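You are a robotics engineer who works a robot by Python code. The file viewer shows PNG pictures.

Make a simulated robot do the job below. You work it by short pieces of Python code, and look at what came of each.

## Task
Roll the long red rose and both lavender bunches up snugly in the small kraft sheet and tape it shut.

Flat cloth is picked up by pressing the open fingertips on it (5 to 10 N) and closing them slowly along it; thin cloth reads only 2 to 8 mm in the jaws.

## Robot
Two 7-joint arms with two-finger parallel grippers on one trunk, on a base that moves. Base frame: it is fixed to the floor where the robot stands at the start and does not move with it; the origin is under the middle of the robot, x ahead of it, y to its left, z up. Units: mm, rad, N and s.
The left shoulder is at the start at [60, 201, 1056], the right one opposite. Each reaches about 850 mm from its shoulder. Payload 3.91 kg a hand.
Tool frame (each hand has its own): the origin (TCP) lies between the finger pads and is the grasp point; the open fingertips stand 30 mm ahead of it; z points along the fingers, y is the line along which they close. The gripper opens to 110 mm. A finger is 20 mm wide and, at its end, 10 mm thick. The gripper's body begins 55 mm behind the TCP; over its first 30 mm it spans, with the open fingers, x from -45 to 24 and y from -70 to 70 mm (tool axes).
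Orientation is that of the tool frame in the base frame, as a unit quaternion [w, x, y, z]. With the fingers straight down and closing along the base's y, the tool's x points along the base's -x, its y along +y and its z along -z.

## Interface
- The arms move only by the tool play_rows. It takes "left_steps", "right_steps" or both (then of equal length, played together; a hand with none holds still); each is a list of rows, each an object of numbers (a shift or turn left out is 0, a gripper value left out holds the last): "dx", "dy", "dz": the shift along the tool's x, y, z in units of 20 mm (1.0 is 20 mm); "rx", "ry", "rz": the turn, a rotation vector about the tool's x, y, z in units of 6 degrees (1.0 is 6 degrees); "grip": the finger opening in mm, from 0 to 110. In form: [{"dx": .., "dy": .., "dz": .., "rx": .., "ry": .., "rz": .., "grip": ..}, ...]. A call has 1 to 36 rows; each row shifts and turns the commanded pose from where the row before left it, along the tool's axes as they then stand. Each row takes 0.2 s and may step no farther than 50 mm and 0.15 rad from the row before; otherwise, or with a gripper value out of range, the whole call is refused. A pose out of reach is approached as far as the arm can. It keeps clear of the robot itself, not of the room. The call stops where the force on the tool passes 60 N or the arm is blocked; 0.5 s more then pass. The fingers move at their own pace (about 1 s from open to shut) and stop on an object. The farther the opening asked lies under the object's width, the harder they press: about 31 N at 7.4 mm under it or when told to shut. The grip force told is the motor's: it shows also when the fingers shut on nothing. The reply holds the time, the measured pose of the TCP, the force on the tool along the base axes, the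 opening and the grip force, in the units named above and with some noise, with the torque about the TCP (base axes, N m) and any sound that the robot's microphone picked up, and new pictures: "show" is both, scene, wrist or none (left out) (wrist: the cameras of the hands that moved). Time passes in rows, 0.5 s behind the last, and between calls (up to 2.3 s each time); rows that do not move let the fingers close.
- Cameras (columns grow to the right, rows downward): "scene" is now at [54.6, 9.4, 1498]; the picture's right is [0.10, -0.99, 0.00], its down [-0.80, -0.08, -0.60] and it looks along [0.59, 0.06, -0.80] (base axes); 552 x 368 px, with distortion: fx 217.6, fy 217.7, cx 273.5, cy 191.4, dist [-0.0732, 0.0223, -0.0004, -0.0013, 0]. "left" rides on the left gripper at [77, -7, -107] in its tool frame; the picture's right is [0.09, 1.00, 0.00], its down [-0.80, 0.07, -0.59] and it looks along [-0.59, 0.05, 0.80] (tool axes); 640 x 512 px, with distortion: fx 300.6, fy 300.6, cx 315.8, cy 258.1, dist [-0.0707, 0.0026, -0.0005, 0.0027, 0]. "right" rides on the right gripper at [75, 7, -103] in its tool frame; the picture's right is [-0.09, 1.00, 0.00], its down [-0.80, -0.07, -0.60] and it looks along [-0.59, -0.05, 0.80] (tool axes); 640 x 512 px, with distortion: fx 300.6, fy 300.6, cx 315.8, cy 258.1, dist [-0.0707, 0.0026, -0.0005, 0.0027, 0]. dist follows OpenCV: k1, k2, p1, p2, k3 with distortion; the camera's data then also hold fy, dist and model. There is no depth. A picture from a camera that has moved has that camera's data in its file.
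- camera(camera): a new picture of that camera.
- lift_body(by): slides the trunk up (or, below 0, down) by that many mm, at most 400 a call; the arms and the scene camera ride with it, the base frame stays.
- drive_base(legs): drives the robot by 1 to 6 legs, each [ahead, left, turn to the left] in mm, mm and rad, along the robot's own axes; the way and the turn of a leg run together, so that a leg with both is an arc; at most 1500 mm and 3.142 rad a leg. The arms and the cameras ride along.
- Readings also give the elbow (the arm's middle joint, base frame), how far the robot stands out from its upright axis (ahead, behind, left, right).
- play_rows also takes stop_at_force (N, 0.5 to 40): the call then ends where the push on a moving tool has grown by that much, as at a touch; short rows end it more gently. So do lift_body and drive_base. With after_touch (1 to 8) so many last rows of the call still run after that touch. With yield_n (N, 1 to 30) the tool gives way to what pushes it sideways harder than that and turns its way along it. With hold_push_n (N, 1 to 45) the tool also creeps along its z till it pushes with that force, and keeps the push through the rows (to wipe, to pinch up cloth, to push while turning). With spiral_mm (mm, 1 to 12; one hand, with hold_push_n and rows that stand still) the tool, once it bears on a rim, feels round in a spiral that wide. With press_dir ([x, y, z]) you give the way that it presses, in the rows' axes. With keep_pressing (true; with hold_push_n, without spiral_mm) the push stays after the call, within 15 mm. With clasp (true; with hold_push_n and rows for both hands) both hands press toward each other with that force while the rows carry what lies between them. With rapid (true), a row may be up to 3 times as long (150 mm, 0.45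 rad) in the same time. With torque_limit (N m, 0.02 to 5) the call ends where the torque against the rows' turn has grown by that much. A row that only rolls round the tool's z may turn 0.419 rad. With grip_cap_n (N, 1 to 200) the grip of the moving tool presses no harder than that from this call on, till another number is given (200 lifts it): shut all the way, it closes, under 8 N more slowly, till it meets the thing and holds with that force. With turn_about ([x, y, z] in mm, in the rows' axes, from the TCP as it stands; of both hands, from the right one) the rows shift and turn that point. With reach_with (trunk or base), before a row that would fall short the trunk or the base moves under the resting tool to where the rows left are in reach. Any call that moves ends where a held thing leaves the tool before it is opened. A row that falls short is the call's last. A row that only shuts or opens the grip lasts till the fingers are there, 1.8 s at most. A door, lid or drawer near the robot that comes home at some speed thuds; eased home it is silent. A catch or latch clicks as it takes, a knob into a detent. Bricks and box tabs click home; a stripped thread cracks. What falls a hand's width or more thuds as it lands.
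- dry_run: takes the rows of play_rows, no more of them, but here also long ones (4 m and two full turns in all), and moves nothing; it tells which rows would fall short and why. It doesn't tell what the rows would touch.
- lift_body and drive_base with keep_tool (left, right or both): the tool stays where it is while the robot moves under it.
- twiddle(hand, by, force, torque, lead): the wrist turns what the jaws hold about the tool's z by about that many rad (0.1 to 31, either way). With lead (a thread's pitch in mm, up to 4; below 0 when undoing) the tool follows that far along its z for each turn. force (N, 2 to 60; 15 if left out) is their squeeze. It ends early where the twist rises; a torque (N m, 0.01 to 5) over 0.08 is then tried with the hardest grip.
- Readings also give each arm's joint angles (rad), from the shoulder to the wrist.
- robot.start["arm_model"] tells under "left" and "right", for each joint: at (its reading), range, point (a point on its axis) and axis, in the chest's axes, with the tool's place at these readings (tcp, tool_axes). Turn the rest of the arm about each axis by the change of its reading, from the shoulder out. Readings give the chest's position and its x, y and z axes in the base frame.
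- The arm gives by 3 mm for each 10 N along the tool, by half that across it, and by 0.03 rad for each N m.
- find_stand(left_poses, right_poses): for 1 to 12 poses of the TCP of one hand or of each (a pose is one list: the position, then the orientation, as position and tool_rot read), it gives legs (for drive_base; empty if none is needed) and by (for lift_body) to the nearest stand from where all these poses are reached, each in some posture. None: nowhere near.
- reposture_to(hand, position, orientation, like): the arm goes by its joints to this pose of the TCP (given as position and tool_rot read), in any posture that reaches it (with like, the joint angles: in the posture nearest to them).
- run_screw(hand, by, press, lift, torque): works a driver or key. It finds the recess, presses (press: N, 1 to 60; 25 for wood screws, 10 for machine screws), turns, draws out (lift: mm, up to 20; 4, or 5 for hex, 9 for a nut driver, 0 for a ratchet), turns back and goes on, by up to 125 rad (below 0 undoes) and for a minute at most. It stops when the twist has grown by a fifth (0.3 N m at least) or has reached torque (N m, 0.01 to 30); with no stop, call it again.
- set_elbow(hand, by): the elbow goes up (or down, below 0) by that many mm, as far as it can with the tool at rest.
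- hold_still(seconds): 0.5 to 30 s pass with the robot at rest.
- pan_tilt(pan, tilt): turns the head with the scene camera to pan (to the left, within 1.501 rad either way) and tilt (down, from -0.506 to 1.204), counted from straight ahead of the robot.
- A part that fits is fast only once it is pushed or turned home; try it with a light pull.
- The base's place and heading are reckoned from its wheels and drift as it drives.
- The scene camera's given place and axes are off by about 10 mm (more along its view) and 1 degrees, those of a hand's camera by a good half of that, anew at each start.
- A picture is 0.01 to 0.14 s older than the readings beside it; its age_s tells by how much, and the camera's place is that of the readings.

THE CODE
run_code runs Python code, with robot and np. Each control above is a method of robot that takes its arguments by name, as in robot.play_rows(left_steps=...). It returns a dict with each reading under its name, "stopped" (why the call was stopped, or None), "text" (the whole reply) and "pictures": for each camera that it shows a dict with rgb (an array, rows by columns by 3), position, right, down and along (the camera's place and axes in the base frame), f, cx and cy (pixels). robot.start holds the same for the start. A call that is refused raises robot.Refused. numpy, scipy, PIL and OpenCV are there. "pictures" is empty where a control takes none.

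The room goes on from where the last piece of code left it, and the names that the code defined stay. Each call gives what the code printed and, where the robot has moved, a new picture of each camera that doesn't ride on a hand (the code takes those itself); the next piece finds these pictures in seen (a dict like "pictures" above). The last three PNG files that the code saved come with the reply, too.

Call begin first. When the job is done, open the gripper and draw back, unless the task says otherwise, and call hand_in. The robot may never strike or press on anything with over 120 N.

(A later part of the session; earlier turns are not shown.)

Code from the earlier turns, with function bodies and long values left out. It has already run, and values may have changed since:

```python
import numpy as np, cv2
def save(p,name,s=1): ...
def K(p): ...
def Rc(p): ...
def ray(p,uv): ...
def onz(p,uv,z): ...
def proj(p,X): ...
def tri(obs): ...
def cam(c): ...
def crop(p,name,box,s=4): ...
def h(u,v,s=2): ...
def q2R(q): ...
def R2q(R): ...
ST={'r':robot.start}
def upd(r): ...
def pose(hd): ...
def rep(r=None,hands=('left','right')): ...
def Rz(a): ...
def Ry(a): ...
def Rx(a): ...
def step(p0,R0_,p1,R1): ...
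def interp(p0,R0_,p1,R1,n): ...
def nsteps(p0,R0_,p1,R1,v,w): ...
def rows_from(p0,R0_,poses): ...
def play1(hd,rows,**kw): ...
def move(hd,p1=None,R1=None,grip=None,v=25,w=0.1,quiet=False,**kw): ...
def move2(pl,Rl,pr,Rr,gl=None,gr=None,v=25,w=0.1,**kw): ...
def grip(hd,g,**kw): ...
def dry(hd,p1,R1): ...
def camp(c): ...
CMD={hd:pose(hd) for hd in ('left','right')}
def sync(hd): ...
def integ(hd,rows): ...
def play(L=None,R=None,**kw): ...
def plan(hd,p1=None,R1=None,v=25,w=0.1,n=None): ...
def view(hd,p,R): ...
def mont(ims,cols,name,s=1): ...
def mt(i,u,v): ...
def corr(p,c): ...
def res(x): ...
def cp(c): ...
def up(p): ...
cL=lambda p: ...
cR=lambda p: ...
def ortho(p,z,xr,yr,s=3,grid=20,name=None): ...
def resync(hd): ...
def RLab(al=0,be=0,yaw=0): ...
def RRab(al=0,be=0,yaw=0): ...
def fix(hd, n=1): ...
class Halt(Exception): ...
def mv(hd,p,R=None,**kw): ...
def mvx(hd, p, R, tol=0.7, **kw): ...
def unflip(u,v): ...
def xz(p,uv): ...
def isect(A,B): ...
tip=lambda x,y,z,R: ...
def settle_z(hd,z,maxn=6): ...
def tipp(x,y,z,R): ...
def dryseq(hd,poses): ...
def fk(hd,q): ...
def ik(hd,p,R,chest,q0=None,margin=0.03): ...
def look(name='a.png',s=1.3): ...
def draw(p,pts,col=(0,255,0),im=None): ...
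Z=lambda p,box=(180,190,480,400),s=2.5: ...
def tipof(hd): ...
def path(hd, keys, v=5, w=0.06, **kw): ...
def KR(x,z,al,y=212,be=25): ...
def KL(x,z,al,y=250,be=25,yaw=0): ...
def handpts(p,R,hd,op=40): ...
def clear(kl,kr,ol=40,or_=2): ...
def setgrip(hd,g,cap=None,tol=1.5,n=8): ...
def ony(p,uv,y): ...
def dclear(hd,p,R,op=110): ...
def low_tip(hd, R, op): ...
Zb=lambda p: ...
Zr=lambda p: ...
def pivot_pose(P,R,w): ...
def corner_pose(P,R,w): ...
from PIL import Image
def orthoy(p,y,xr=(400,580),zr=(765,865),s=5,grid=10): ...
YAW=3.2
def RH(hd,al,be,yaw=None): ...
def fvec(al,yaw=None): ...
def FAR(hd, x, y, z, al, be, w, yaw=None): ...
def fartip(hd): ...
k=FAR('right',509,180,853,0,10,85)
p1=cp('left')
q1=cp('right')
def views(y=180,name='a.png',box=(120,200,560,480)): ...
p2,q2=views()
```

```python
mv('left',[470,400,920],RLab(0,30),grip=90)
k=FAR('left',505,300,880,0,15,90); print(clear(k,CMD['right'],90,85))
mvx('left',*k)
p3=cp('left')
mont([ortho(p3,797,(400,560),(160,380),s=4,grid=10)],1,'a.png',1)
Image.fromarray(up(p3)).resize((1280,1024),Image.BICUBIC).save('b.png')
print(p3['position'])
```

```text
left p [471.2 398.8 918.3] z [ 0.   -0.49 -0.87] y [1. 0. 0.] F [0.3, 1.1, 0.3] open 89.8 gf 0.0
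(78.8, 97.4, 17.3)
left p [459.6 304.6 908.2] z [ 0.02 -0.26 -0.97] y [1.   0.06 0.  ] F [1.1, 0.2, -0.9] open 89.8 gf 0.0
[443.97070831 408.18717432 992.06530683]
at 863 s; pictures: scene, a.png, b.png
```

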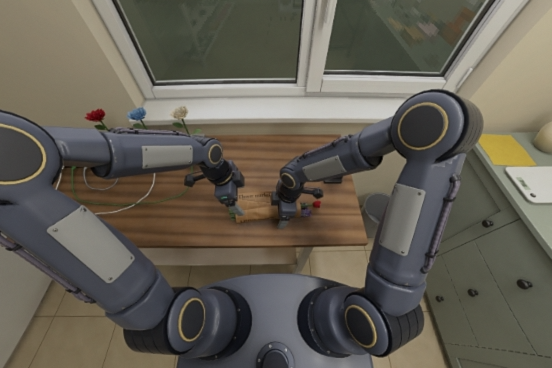

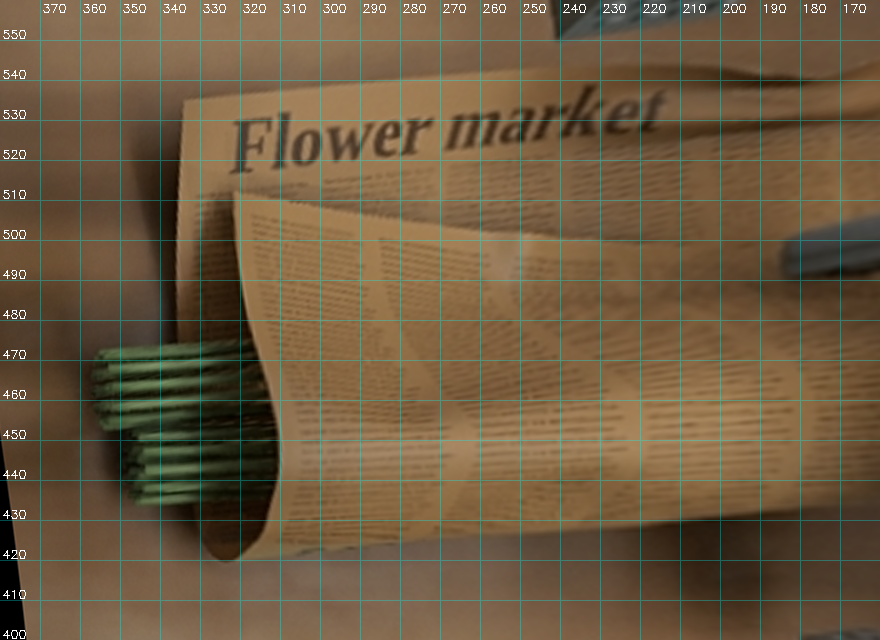

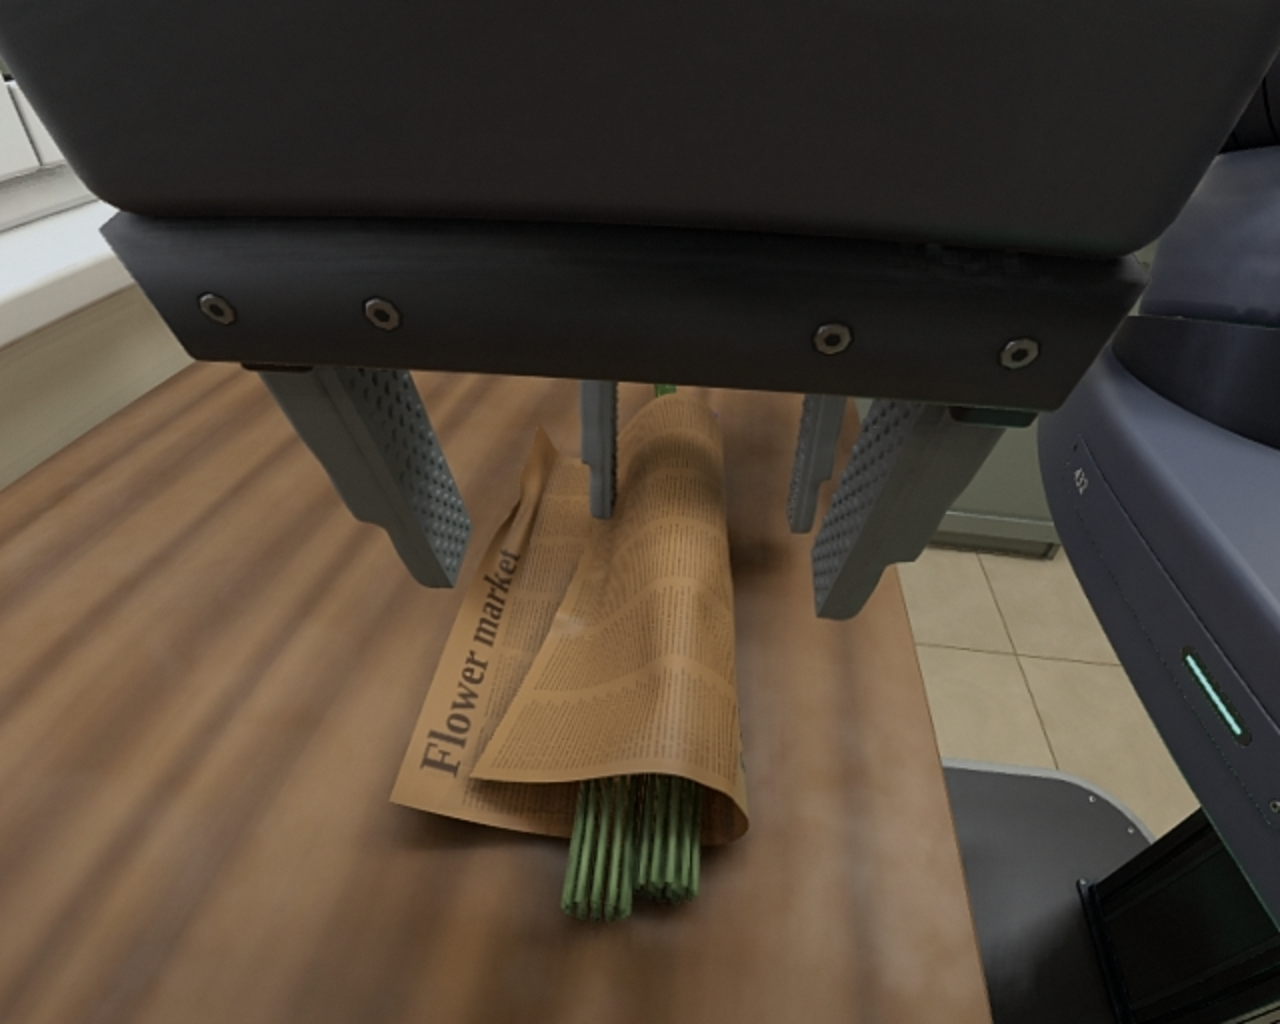

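```python
def lr(name='a.png',box=(120,200,560,480)):
    p=cp('left'); q=cp('right')
    mont([Z(p,(100,200,540,480),2),Z(q,box,2)],2,name,1)
    return p,q
mvx('left',*FAR('left',497,298,818,0,12,90))
print(fartip('left'))
path('left',[FAR('left',x,299,z,0,12,90) for x,z in [(497,806),(493,800),(487,796),(480,795)]],v=2.5)
print(fartip('left'))
p,q=lr()
```

```text
left p [452.9 303.7 846.7] z [ 0.01 -0.21 -0.98] y [1.   0.06 0.  ] F [0.0, -0.2, 1.1] open 89.8 gf 0.0
(array([498.2, 300.1, 817.5]), array([408.5, 295. , 817.2]))
left p [434.1 305.1 823.7] z [ 0.01 -0.21 -0.98] y [1.   0.05 0.  ] F [0.4, -0.7, 0.2] open 89.8 gf 0.0
(array([479.4, 301.4, 794.5]), array([389.7, 296.5, 794.2]))
at 869 s; pictures: scene, a.png
```

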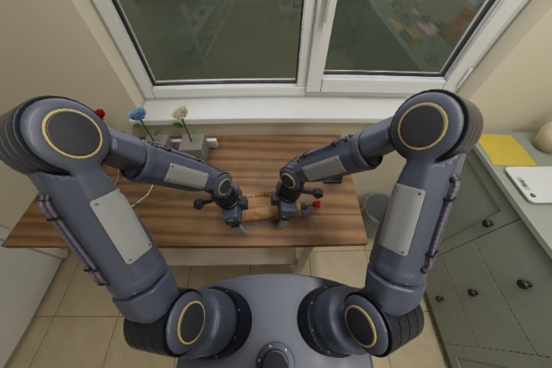

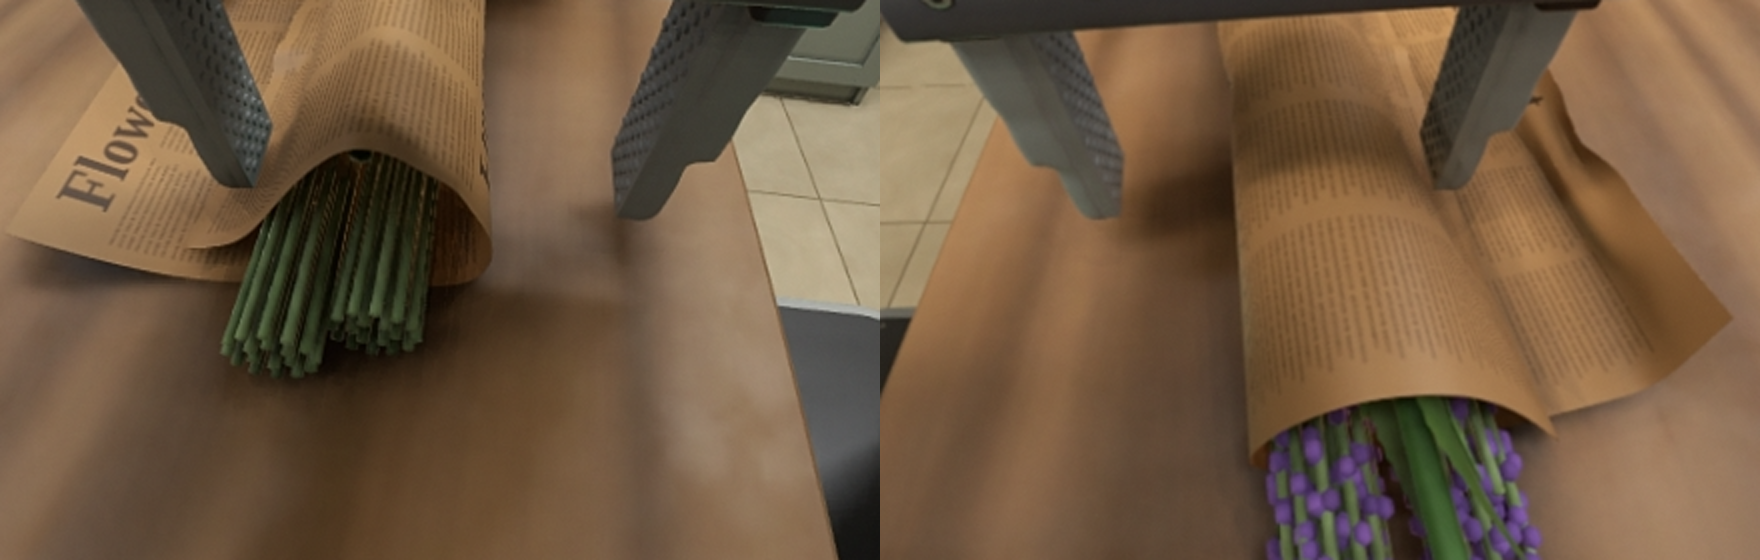

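```python
path('left',[FAR('left',x,299,z,0,12,90) for x,z in [(487,799),(495,808),(503,822),(505,860)]],v=6)
mv('left',[470,400,920],RLab(0,30),grip=110)
mv('left',[470,450,845],RLab(0,52))
p2,q2=views()
```

```text
left p [458.4 303.5 888.4] z [ 0.01 -0.21 -0.98] y [ 1.    0.06 -0.  ] F [-0.3, -0.3, 0.1] open 89.8 gf 0.0
left p [468.9 402.  920.1] z [ 0.   -0.5  -0.87] y [1. 0. 0.] F [-1.3, -0.2, 0.0] open 109.7 gf 0.0
left p [469.5 452.6 844.7] z [ 0.   -0.78 -0.62] y [ 1. -0.  0.] F [-0.7, -0.1, 0.2] open 109.7 gf 0.0
at 875 s; pictures: scene, a.png
```

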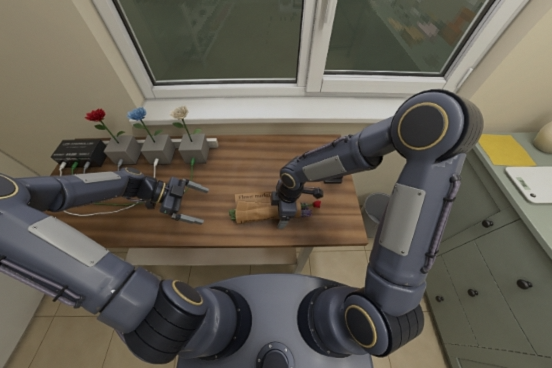

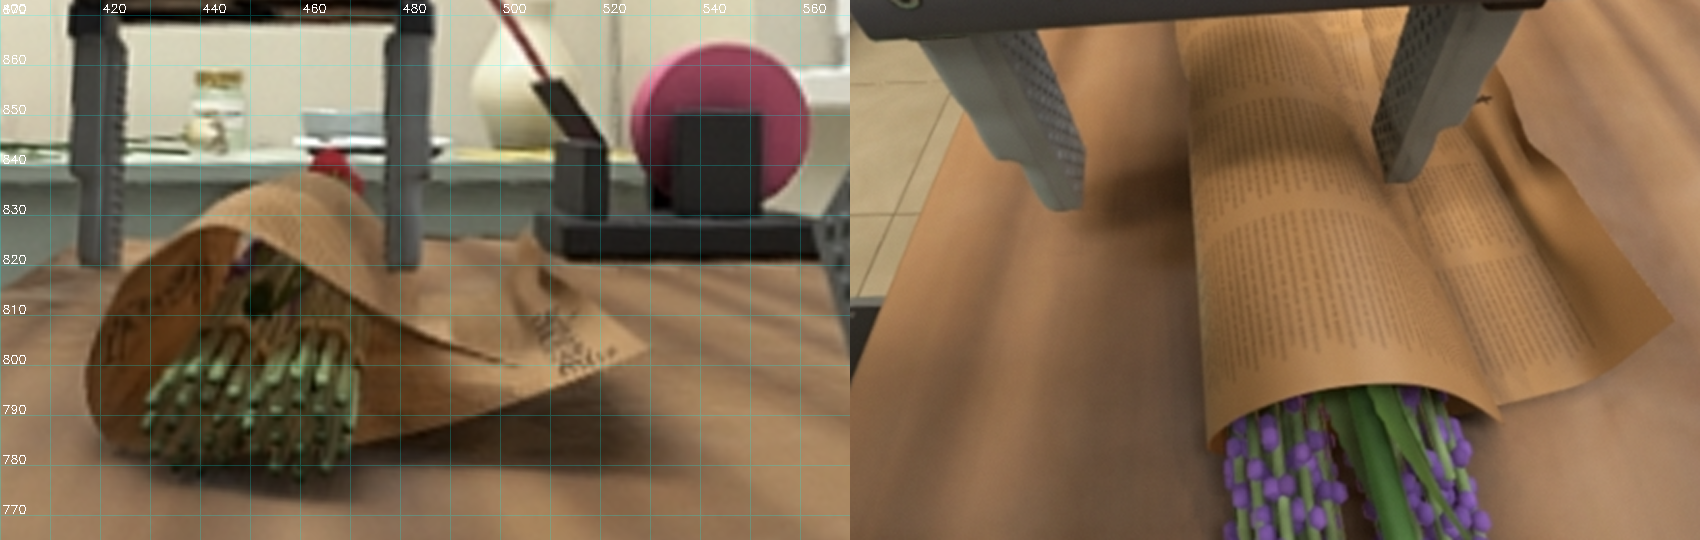

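```python
mv('left',[470,400,920],RLab(0,30),grip=95)
mv('left',*FAR('left',506,250,880,0,15,95))
mvx('left',*FAR('left',506,247,825,0,15,95))
print(fartip('left'),clear(CMD['left'],CMD['right'],95,85))
p,q=lr()
Image.fromarray(ortho(p,792,(400,560),(160,380),s=4,grid=10)).save('b.png')
```

```text
left p [468.8 402.2 919. ] z [ 0.   -0.49 -0.87] y [ 1.  0. -0.] F [0.6, -0.6, -0.2] open 95.0 gf 0.1
left p [458.  255.9 908.6] z [ 0.01 -0.25 -0.97] y [ 1.    0.06 -0.  ] F [0.0, -0.8, 0.5] open 95.0 gf 0.0
left p [457.8 252.8 855.4] z [ 0.02 -0.26 -0.97] y [1.   0.06 0.  ] F [0.4, -0.4, -0.7] open 95.0 gf 0.0
(array([505.7, 247.9, 826.4]), array([410.9, 242.4, 826.4])) (19.5, 42.4, 17.3)
at 879 s; pictures: scene, a.png, b.png
```

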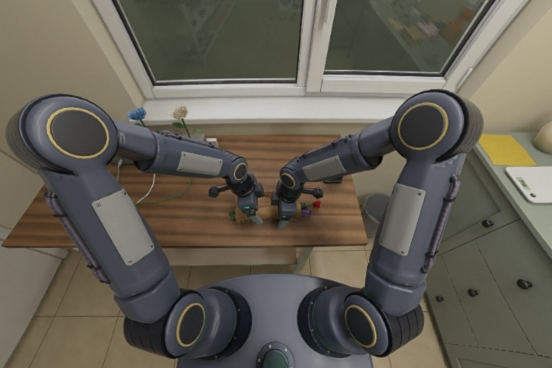

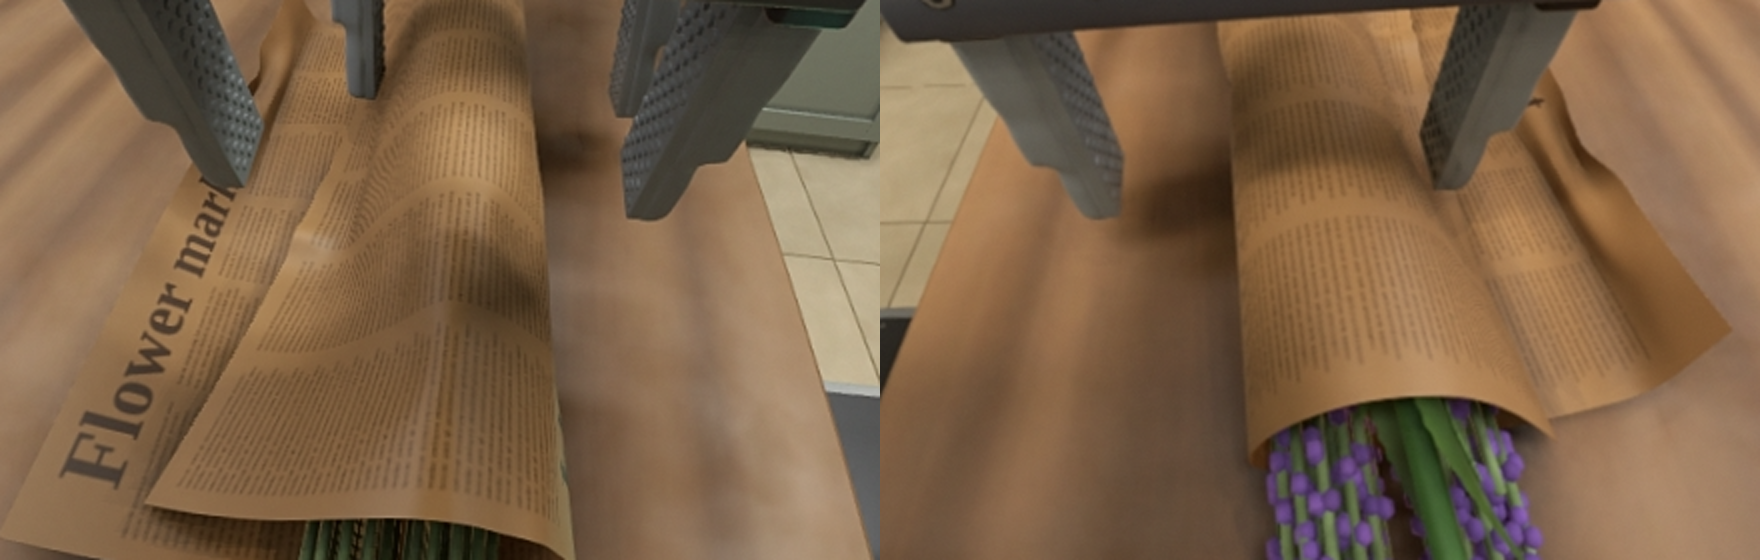

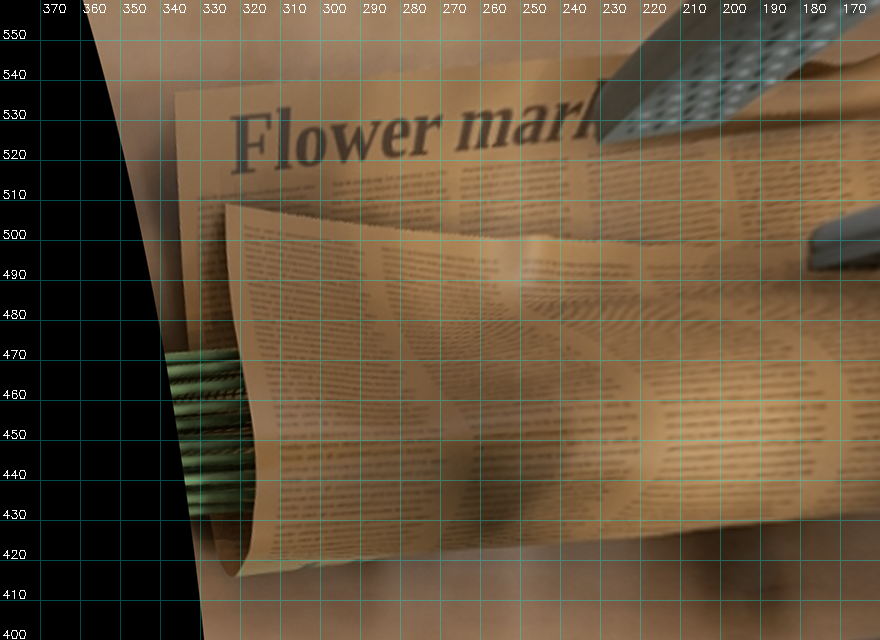

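```python
mvx('left',*FAR('left',502,246,793,0,15,95),v=10)
print(fartip('left'))
pa=cp('left')
path('left',[FAR('left',x,246,z,0,15,95) for x,z in [(498,792),(494,788.5)]],v=2)
print(fartip('left'))
pb=cp('left')
path('left',[FAR('left',x,246,z,0,15,95) for x,z in [(490,787)]],v=2)
print(fartip('left'))
pc=cp('left')
b=(150,220,370,480)
mont([Z(x,b,2.7) for x in (pa,pb,pc)],3,'a.png',1)
```

```text
left p [454.8 250.5 823.2] z [ 0.02 -0.26 -0.97] y [1.   0.06 0.  ] F [-0.2, -0.1, -0.9] open 95.0 gf 0.1
(array([502.7, 245.6, 794.2]), array([407.9, 240.1, 794.2]))
left p [448.  251.6 817.2] z [ 0.02 -0.26 -0.97] y [1.   0.06 0.  ] F [0.1, -0.7, 0.2] open 95.0 gf 0.1
(array([495.9, 246.7, 788.2]), array([401.1, 241.2, 788.2]))
left p [444.3 252.6 816.3] z [ 0.02 -0.26 -0.97] y [1.   0.06 0.  ] F [0.3, 0.2, 0.1] open 95.0 gf 0.1
(array([492.2, 247.7, 787.3]), array([397.4, 242.2, 787.3]))
at 883 s; pictures: scene, a.png
```

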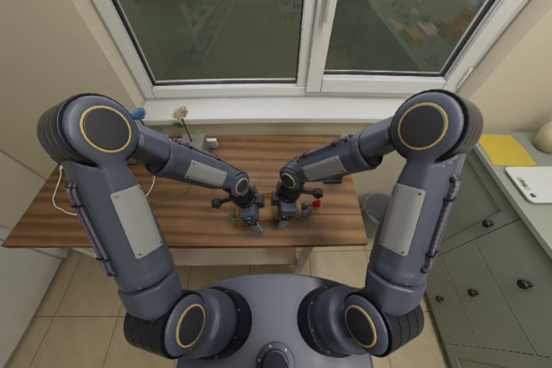

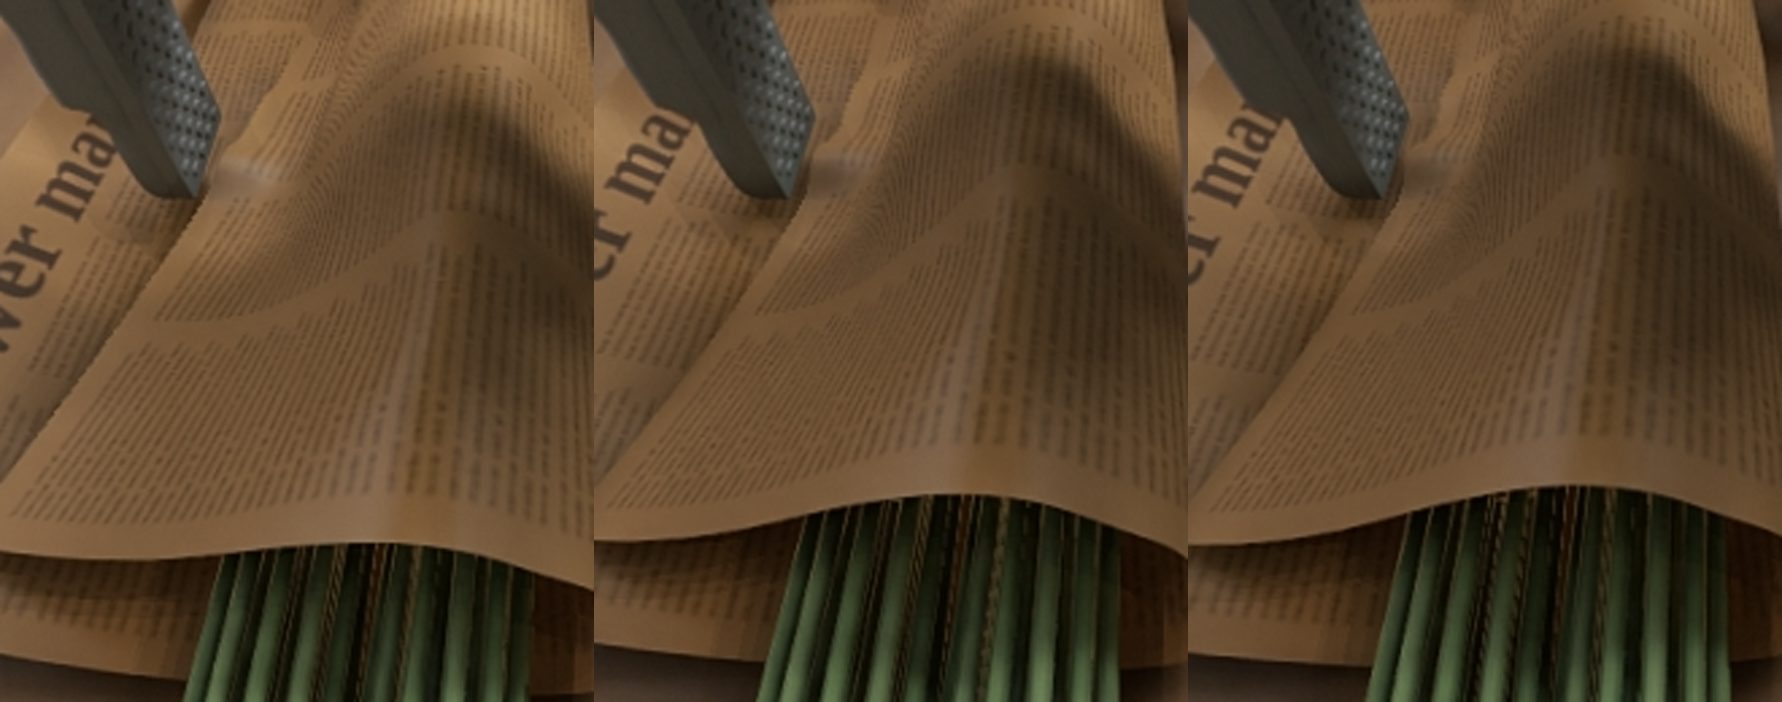

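```python
path('left',[FAR('left',x,246,z,0,15,95) for x,z in [(486,786.3)]],v=2)
print(fartip('left'))
pa=cp('left')
path('left',[FAR('left',x,246,z,0,15,95) for x,z in [(482,786.3)]],v=2)
print(fartip('left'))
pb=cp('left'); q=cp('right')
b=(130,200,430,511)
mont([Z(x,b,2) for x in (pa,pb)]+[Z(q,(230,169,530,480),2)],3,'a.png',1)
```

```text
left p [438.5 252.6 815.7] z [ 0.02 -0.26 -0.97] y [1.   0.06 0.  ] F [0.7, 0.2, -0.5] open 95.0 gf 0.1
(array([486.4, 247.7, 786.7]), array([391.6, 242.2, 786.7]))
left p [434.6 251.  816. ] z [ 0.02 -0.26 -0.97] y [1.   0.06 0.  ] F [0.1, -0.1, -1.1] open 95.0 gf 0.1
(array([482.5, 246.1, 787. ]), array([387.7, 240.6, 787. ]))
at 885 s; pictures: scene, a.png
```

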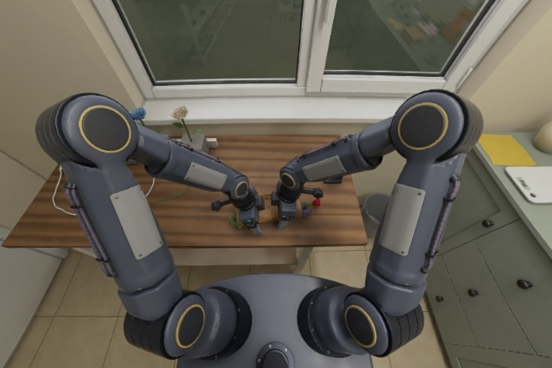

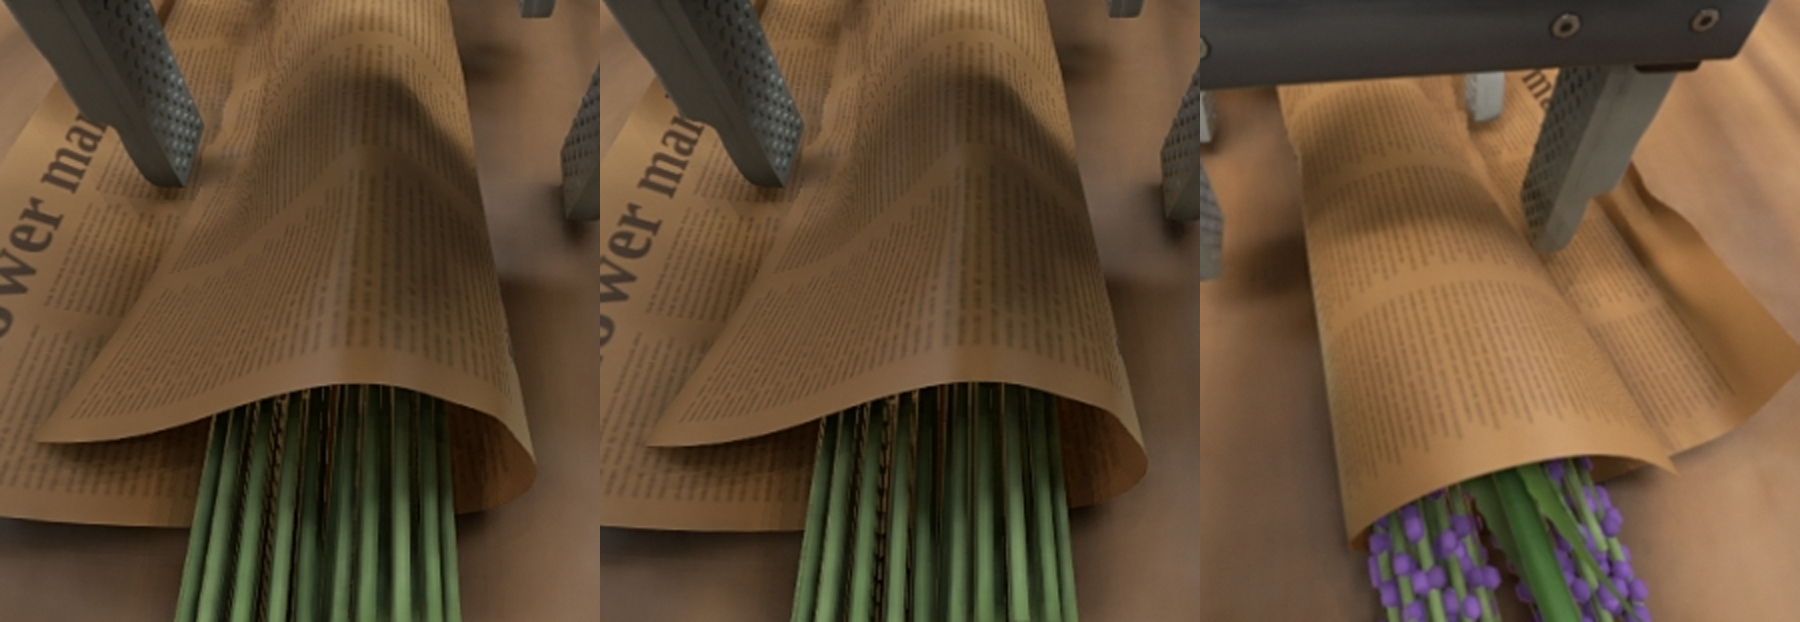

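```python
mont([ortho(pb,786,(390,560),(170,360),s=4.5,grid=10),ortho(q,790,(390,560),(70,260),s=4.5,grid=10)],2,'a.png',1)
mont([Z(pb,(180,230,280,330),7),Z(q,(330,190,430,310),7)],2,'b.png',1)
print(pb['position'],q['position'])
```

```text
Traceback (most recent call last):
  File "code107", line 2, in <module>
    mont([Z(pb,(180,230,280,330),7),Z(q,(330,190,430,310),7)],2,'b.png',1)
    ~~~~^^^^^^^^^^^^^^^^^^^^^^^^^^^^^^^^^^^^^^^^^^^^^^^^^^^^^^^^^^^^^^^^^^
  File "code8", line 49, in mont
    Image.fromarray(np.vstack([np.hstack(ims[i:i+cols]) for i in range(0,len(ims),cols)])).save(name)
                               ~~~~~~~~~^^^^^^^^^^^^^^^
ValueError: all the input array dimensions except for the concatenation axis must match exactly, but along dimension 0, the array at index 0 has size 700 and the array at index 1 has size 840
at 885 s; pictures: a.png
```

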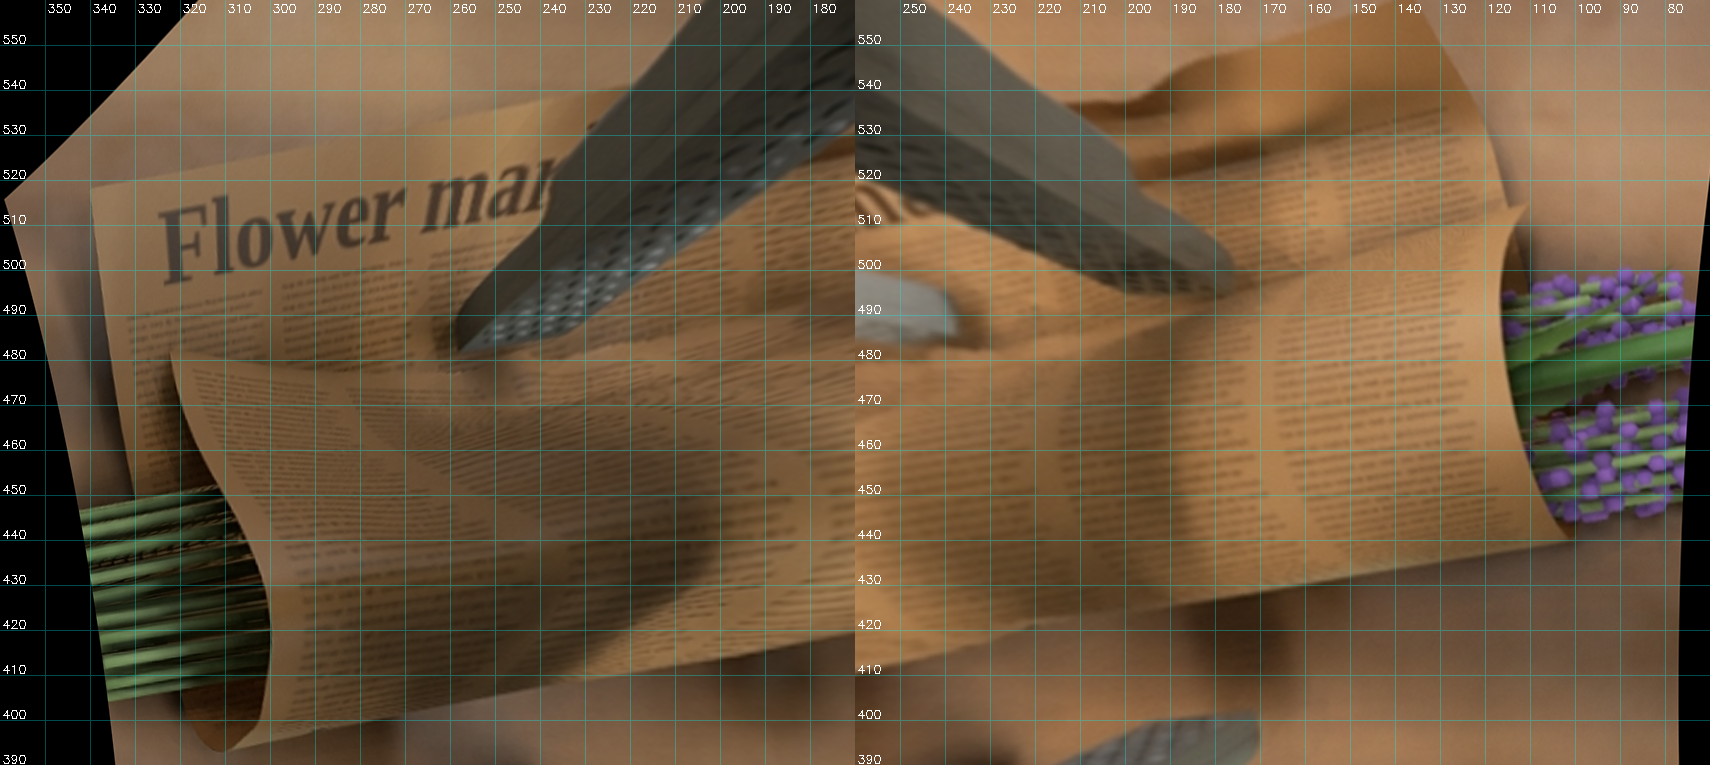

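```python
path('left',[FAR('left',x,246,z,0,15,95) for x,z in [(499,786.3)]],v=3)
path('left',[FAR('left',x,246,z,0,15,95) for x,z in [(500,800),(503,850)]],v=8)
p=cp('left'); q=cp('right')
mont([ortho(p,792,(390,560),(170,360),s=4.5,grid=10),ortho(q,792,(390,560),(70,260),s=4.5,grid=10)],2,'a.png',1)
print(p['position'],q['position'])
```

```text
left p [451.1 251.9 816.7] z [ 0.02 -0.25 -0.97] y [1.   0.06 0.  ] F [-0.9, 0.8, 0.9] open 95.0 gf 0.1
left p [455.6 252.4 880.4] z [ 0.02 -0.26 -0.97] y [1.   0.06 0.  ] F [0.1, 0.6, -0.4] open 95.0 gf 0.1
[437.67019382 355.98207411 963.6630609 ] [448.576644    67.65800949 932.40415669]
at 889 s; pictures: scene, a.png
```

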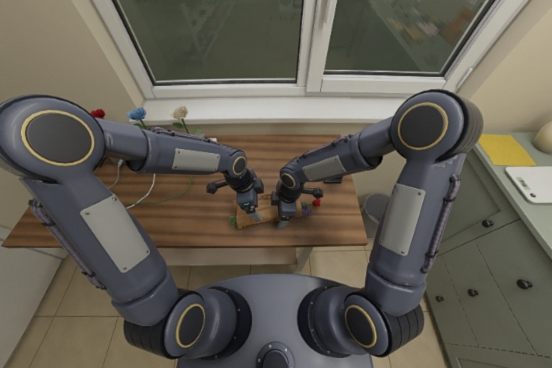

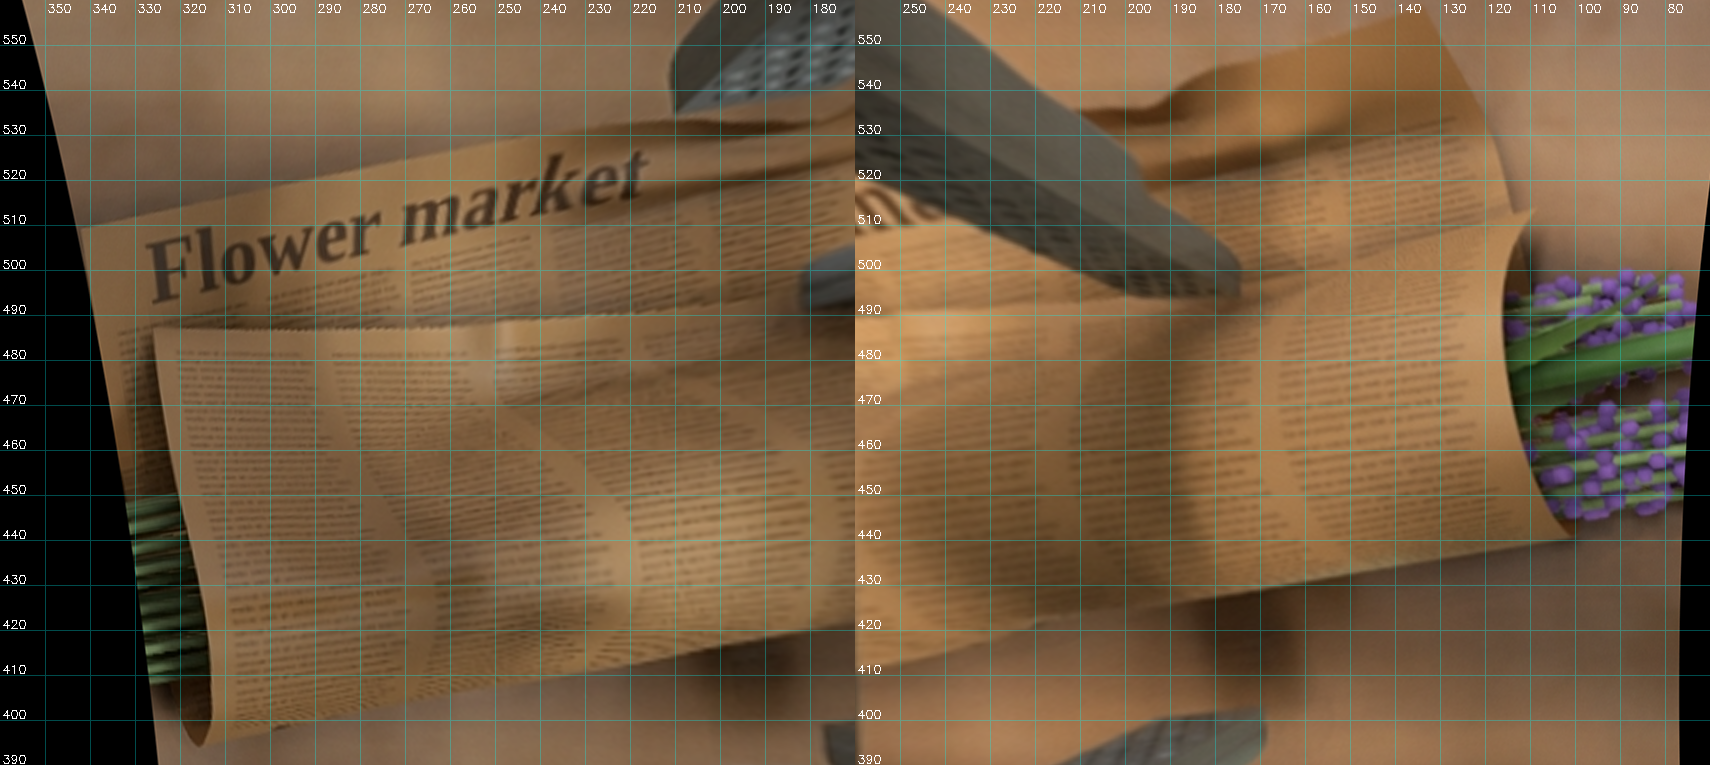

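```python
YAW=10.4
mv('left',[440,400,920],RLab(0,30,5),grip=110)
mv('left',[420,450,845],RLab(0,52,10))
AX=dict(x=456.4,y=180.0,yaw=10.4)
def loc(a,b,z):
    return np.array([AX['x'],AX['y'],0])+Rz(AX['yaw'])@np.array([a,b,0])+[0,0,z]
def toloc(P):
    v=Rz(-AX['yaw'])@(np.array(P,float)-[AX['x'],AX['y'],0]); return v.round(1)
def TIPS(hd,b,far,near,be):
    # pose and opening from the (a,z) of both inner tip edges
    d=np.array(far,float)-near; w=np.linalg.norm(d); al=np.degrees(np.arctan2(d[1],d[0]))
    c=(np.array(far,float)+near)/2; R=RH(hd,al,be,AX['yaw'])
    return loc(c[0],b,c[1])-30*R[:,2],R,w
def gpath(hd,keys,pause=1,**kw):
    # keys: (tcp,R,opening), one row each, with pauses
    rows=[];p0,R0_=CMD[hd]
    for p,R,w in keys:
        rr=rows_from(p0,R0_,interp(p0,R0_,p,R,nsteps(p0,R0_,p,R,8,0.08)))
        rr[0]['grip']=float(w); rows+=rr+[{}]*pause; p0,R0_=p,R
    r=play1(hd,rows,**kw); rep(r,(hd,)); print('tips',[toloc(t) for t in fartip(hd)])
    if r['stopped']: raise Halt(r['stopped'])
    return r
def orthob(p,b,ar=(-70,100),zr=(765,873),s=5,grid=10):
    As=np.arange(ar[0],ar[1],1/s); zs=np.arange(zr[1],zr[0],-1/s)
    A,Zz=np.meshgrid(As,zs)
    P=(np.stack([A,np.full_like(A,b),Zz],-1).reshape(-1,3))@Rz(AX['yaw']).T+[AX['x'],AX['y'],0]
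    c=(P-p['position'])@Rc(p); n=c[:,:2]/np.maximum(c[:,2:],1e-3); r2=(n**2).sum(1,keepdims=True)
    k1,k2,p1,p2,_=p['dist']; x,y_=n[:,:1],n[:,1:]
    f=1+k1*r2+k2*r2**2
    u=(x*f+2*p1*x*y_+p2*(r2+2*x*x))*p['f']+p['cx']; v=(y_*f+p1*(r2+2*y_*y_)+2*p2*x*y_)*p['fy']+p['cy']
    u[r2>3.5]=-10
    im=cv2.remap(p['rgb'],u.reshape(A.shape).astype('f4'),v.reshape(A.shape).astype('f4'),cv2.INTER_CUBIC)
    o=im.copy()
    for x in range(int(np.ceil(ar[0]/grid))*grid,int(ar[1]),grid):
        c_=int(round((x-ar[0])*s)); cv2.line(o,(c_,0),(c_,im.shape[0]),(0,255,255),1)
        if x%20==0:
            for q in (im,o): cv2.putText(q,str(x),(c_+2,12),0,0.4,(255,255,255),1)
    for z in range(int(np.ceil(zr[0]/grid))*grid,int(zr[1]),grid):
        r_=int(round((zr[1]-z)*s)); cv2.line(o,(0,r_),(im.shape[1],r_),(0,255,255),1)
        for q in (im,o): cv2.putText(q,str(z),(2,r_-2),0,0.4,(255,255,255),1)
    return cv2.addWeighted(im,0.8,o,0.2,0)
def views(name='a.png',box=(120,200,560,480),b=150):
    p=cp('left'); q=cp('right')
    mont([orthob(p,b),cv2.resize(Z(q,box,1),(850,540),interpolation=cv2.INTER_CUBIC)],2,name,1)
    return p,q
print([toloc(t) for t in fartip('right')])
gpath('right',[TIPS('right',-6,(32.5,798.5),(-52,803),10)])
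p,q=views()
Image.fromarray(orthob(q,-72)).save('b.png')
```

```text
left p [441.  400.1 921.8] z [ 0.04 -0.5  -0.87] y [ 1.    0.09 -0.  ] F [0.1, -0.2, -0.4] open 109.8 gf 0.1
left p [419.  449.5 847. ] z [ 0.14 -0.77 -0.62] y [0.98 0.17 0.  ] F [-0.2, -0.5, 0.0] open 109.8 gf 0.1
[array([ 32.2,  -6. , 799.3]), array([-52.1,   5. , 799.5])]
right p [451.4 167.8 829.5] z [-0.08  0.16 -0.98] y [-0.98 -0.18  0.05] F [-0.4, -0.4, -0.7] open 85.0 gf 0.1
tips [array([ 33.7,  -5.8, 797.7]), array([-51.1,  -6. , 802.3])]
at 893 s; pictures: scene, a.png, b.png
```

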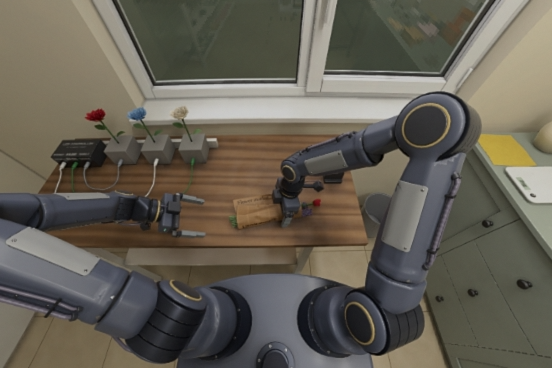

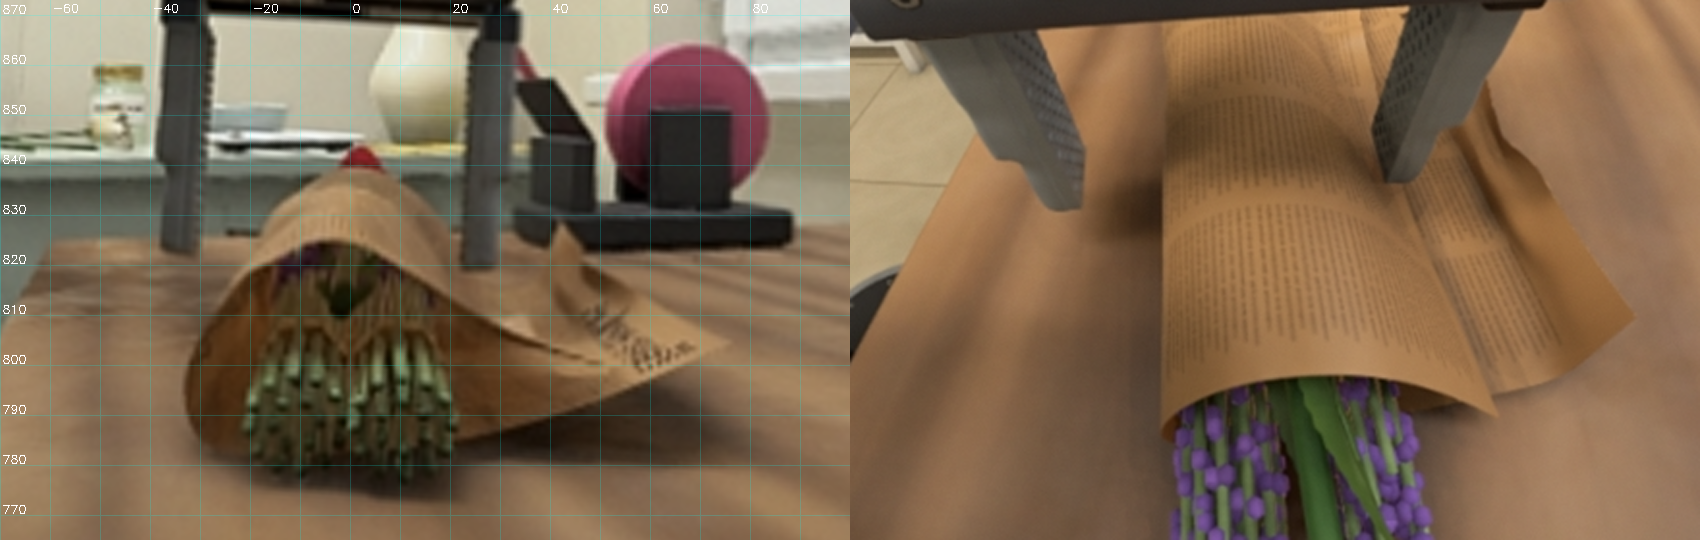

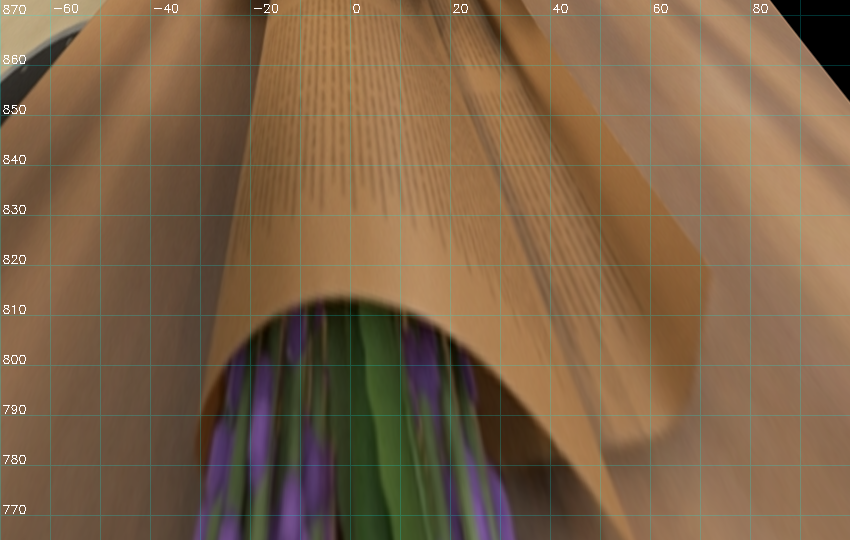

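```python
r=play1('right',[{}],grip_cap_n=200)
gpath('right',[TIPS('right',-6,(33.5,797),(-44,804),10),TIPS('right',-6,(35,793),(-38,805),10),TIPS('right',-6,(35.5,790),(-33.5,803),10)])
pa,qa=views('a.png')
gpath('right',[TIPS('right',-6,(33,789.5),(-32,799),10),TIPS('right',-6,(31,789),(-30,795),10),TIPS('right',-6,(29,789),(-28,791.5),10)])
pb,qb=views('b.png')
```

```text
right p [465.9 170.7 824.9] z [-0.21  0.14 -0.97] y [-0.97 -0.18  0.18] F [-0.5, -0.1, 0.1] open 70.6 gf 0.1
tips [array([ 37. ,  -5.6, 789.4]), array([-32.5,  -5.6, 802.3])]
right p [460.6 169.6 818.6] z [-0.08  0.16 -0.98] y [-0.98 -0.18  0.05] F [0.6, 0.3, -0.1] open 56.6 gf 0.6
tips [array([ 29.1,  -5.9, 787.7]), array([-27.4,  -5.8, 790.4])]
at 897 s; pictures: scene, a.png, b.png
```

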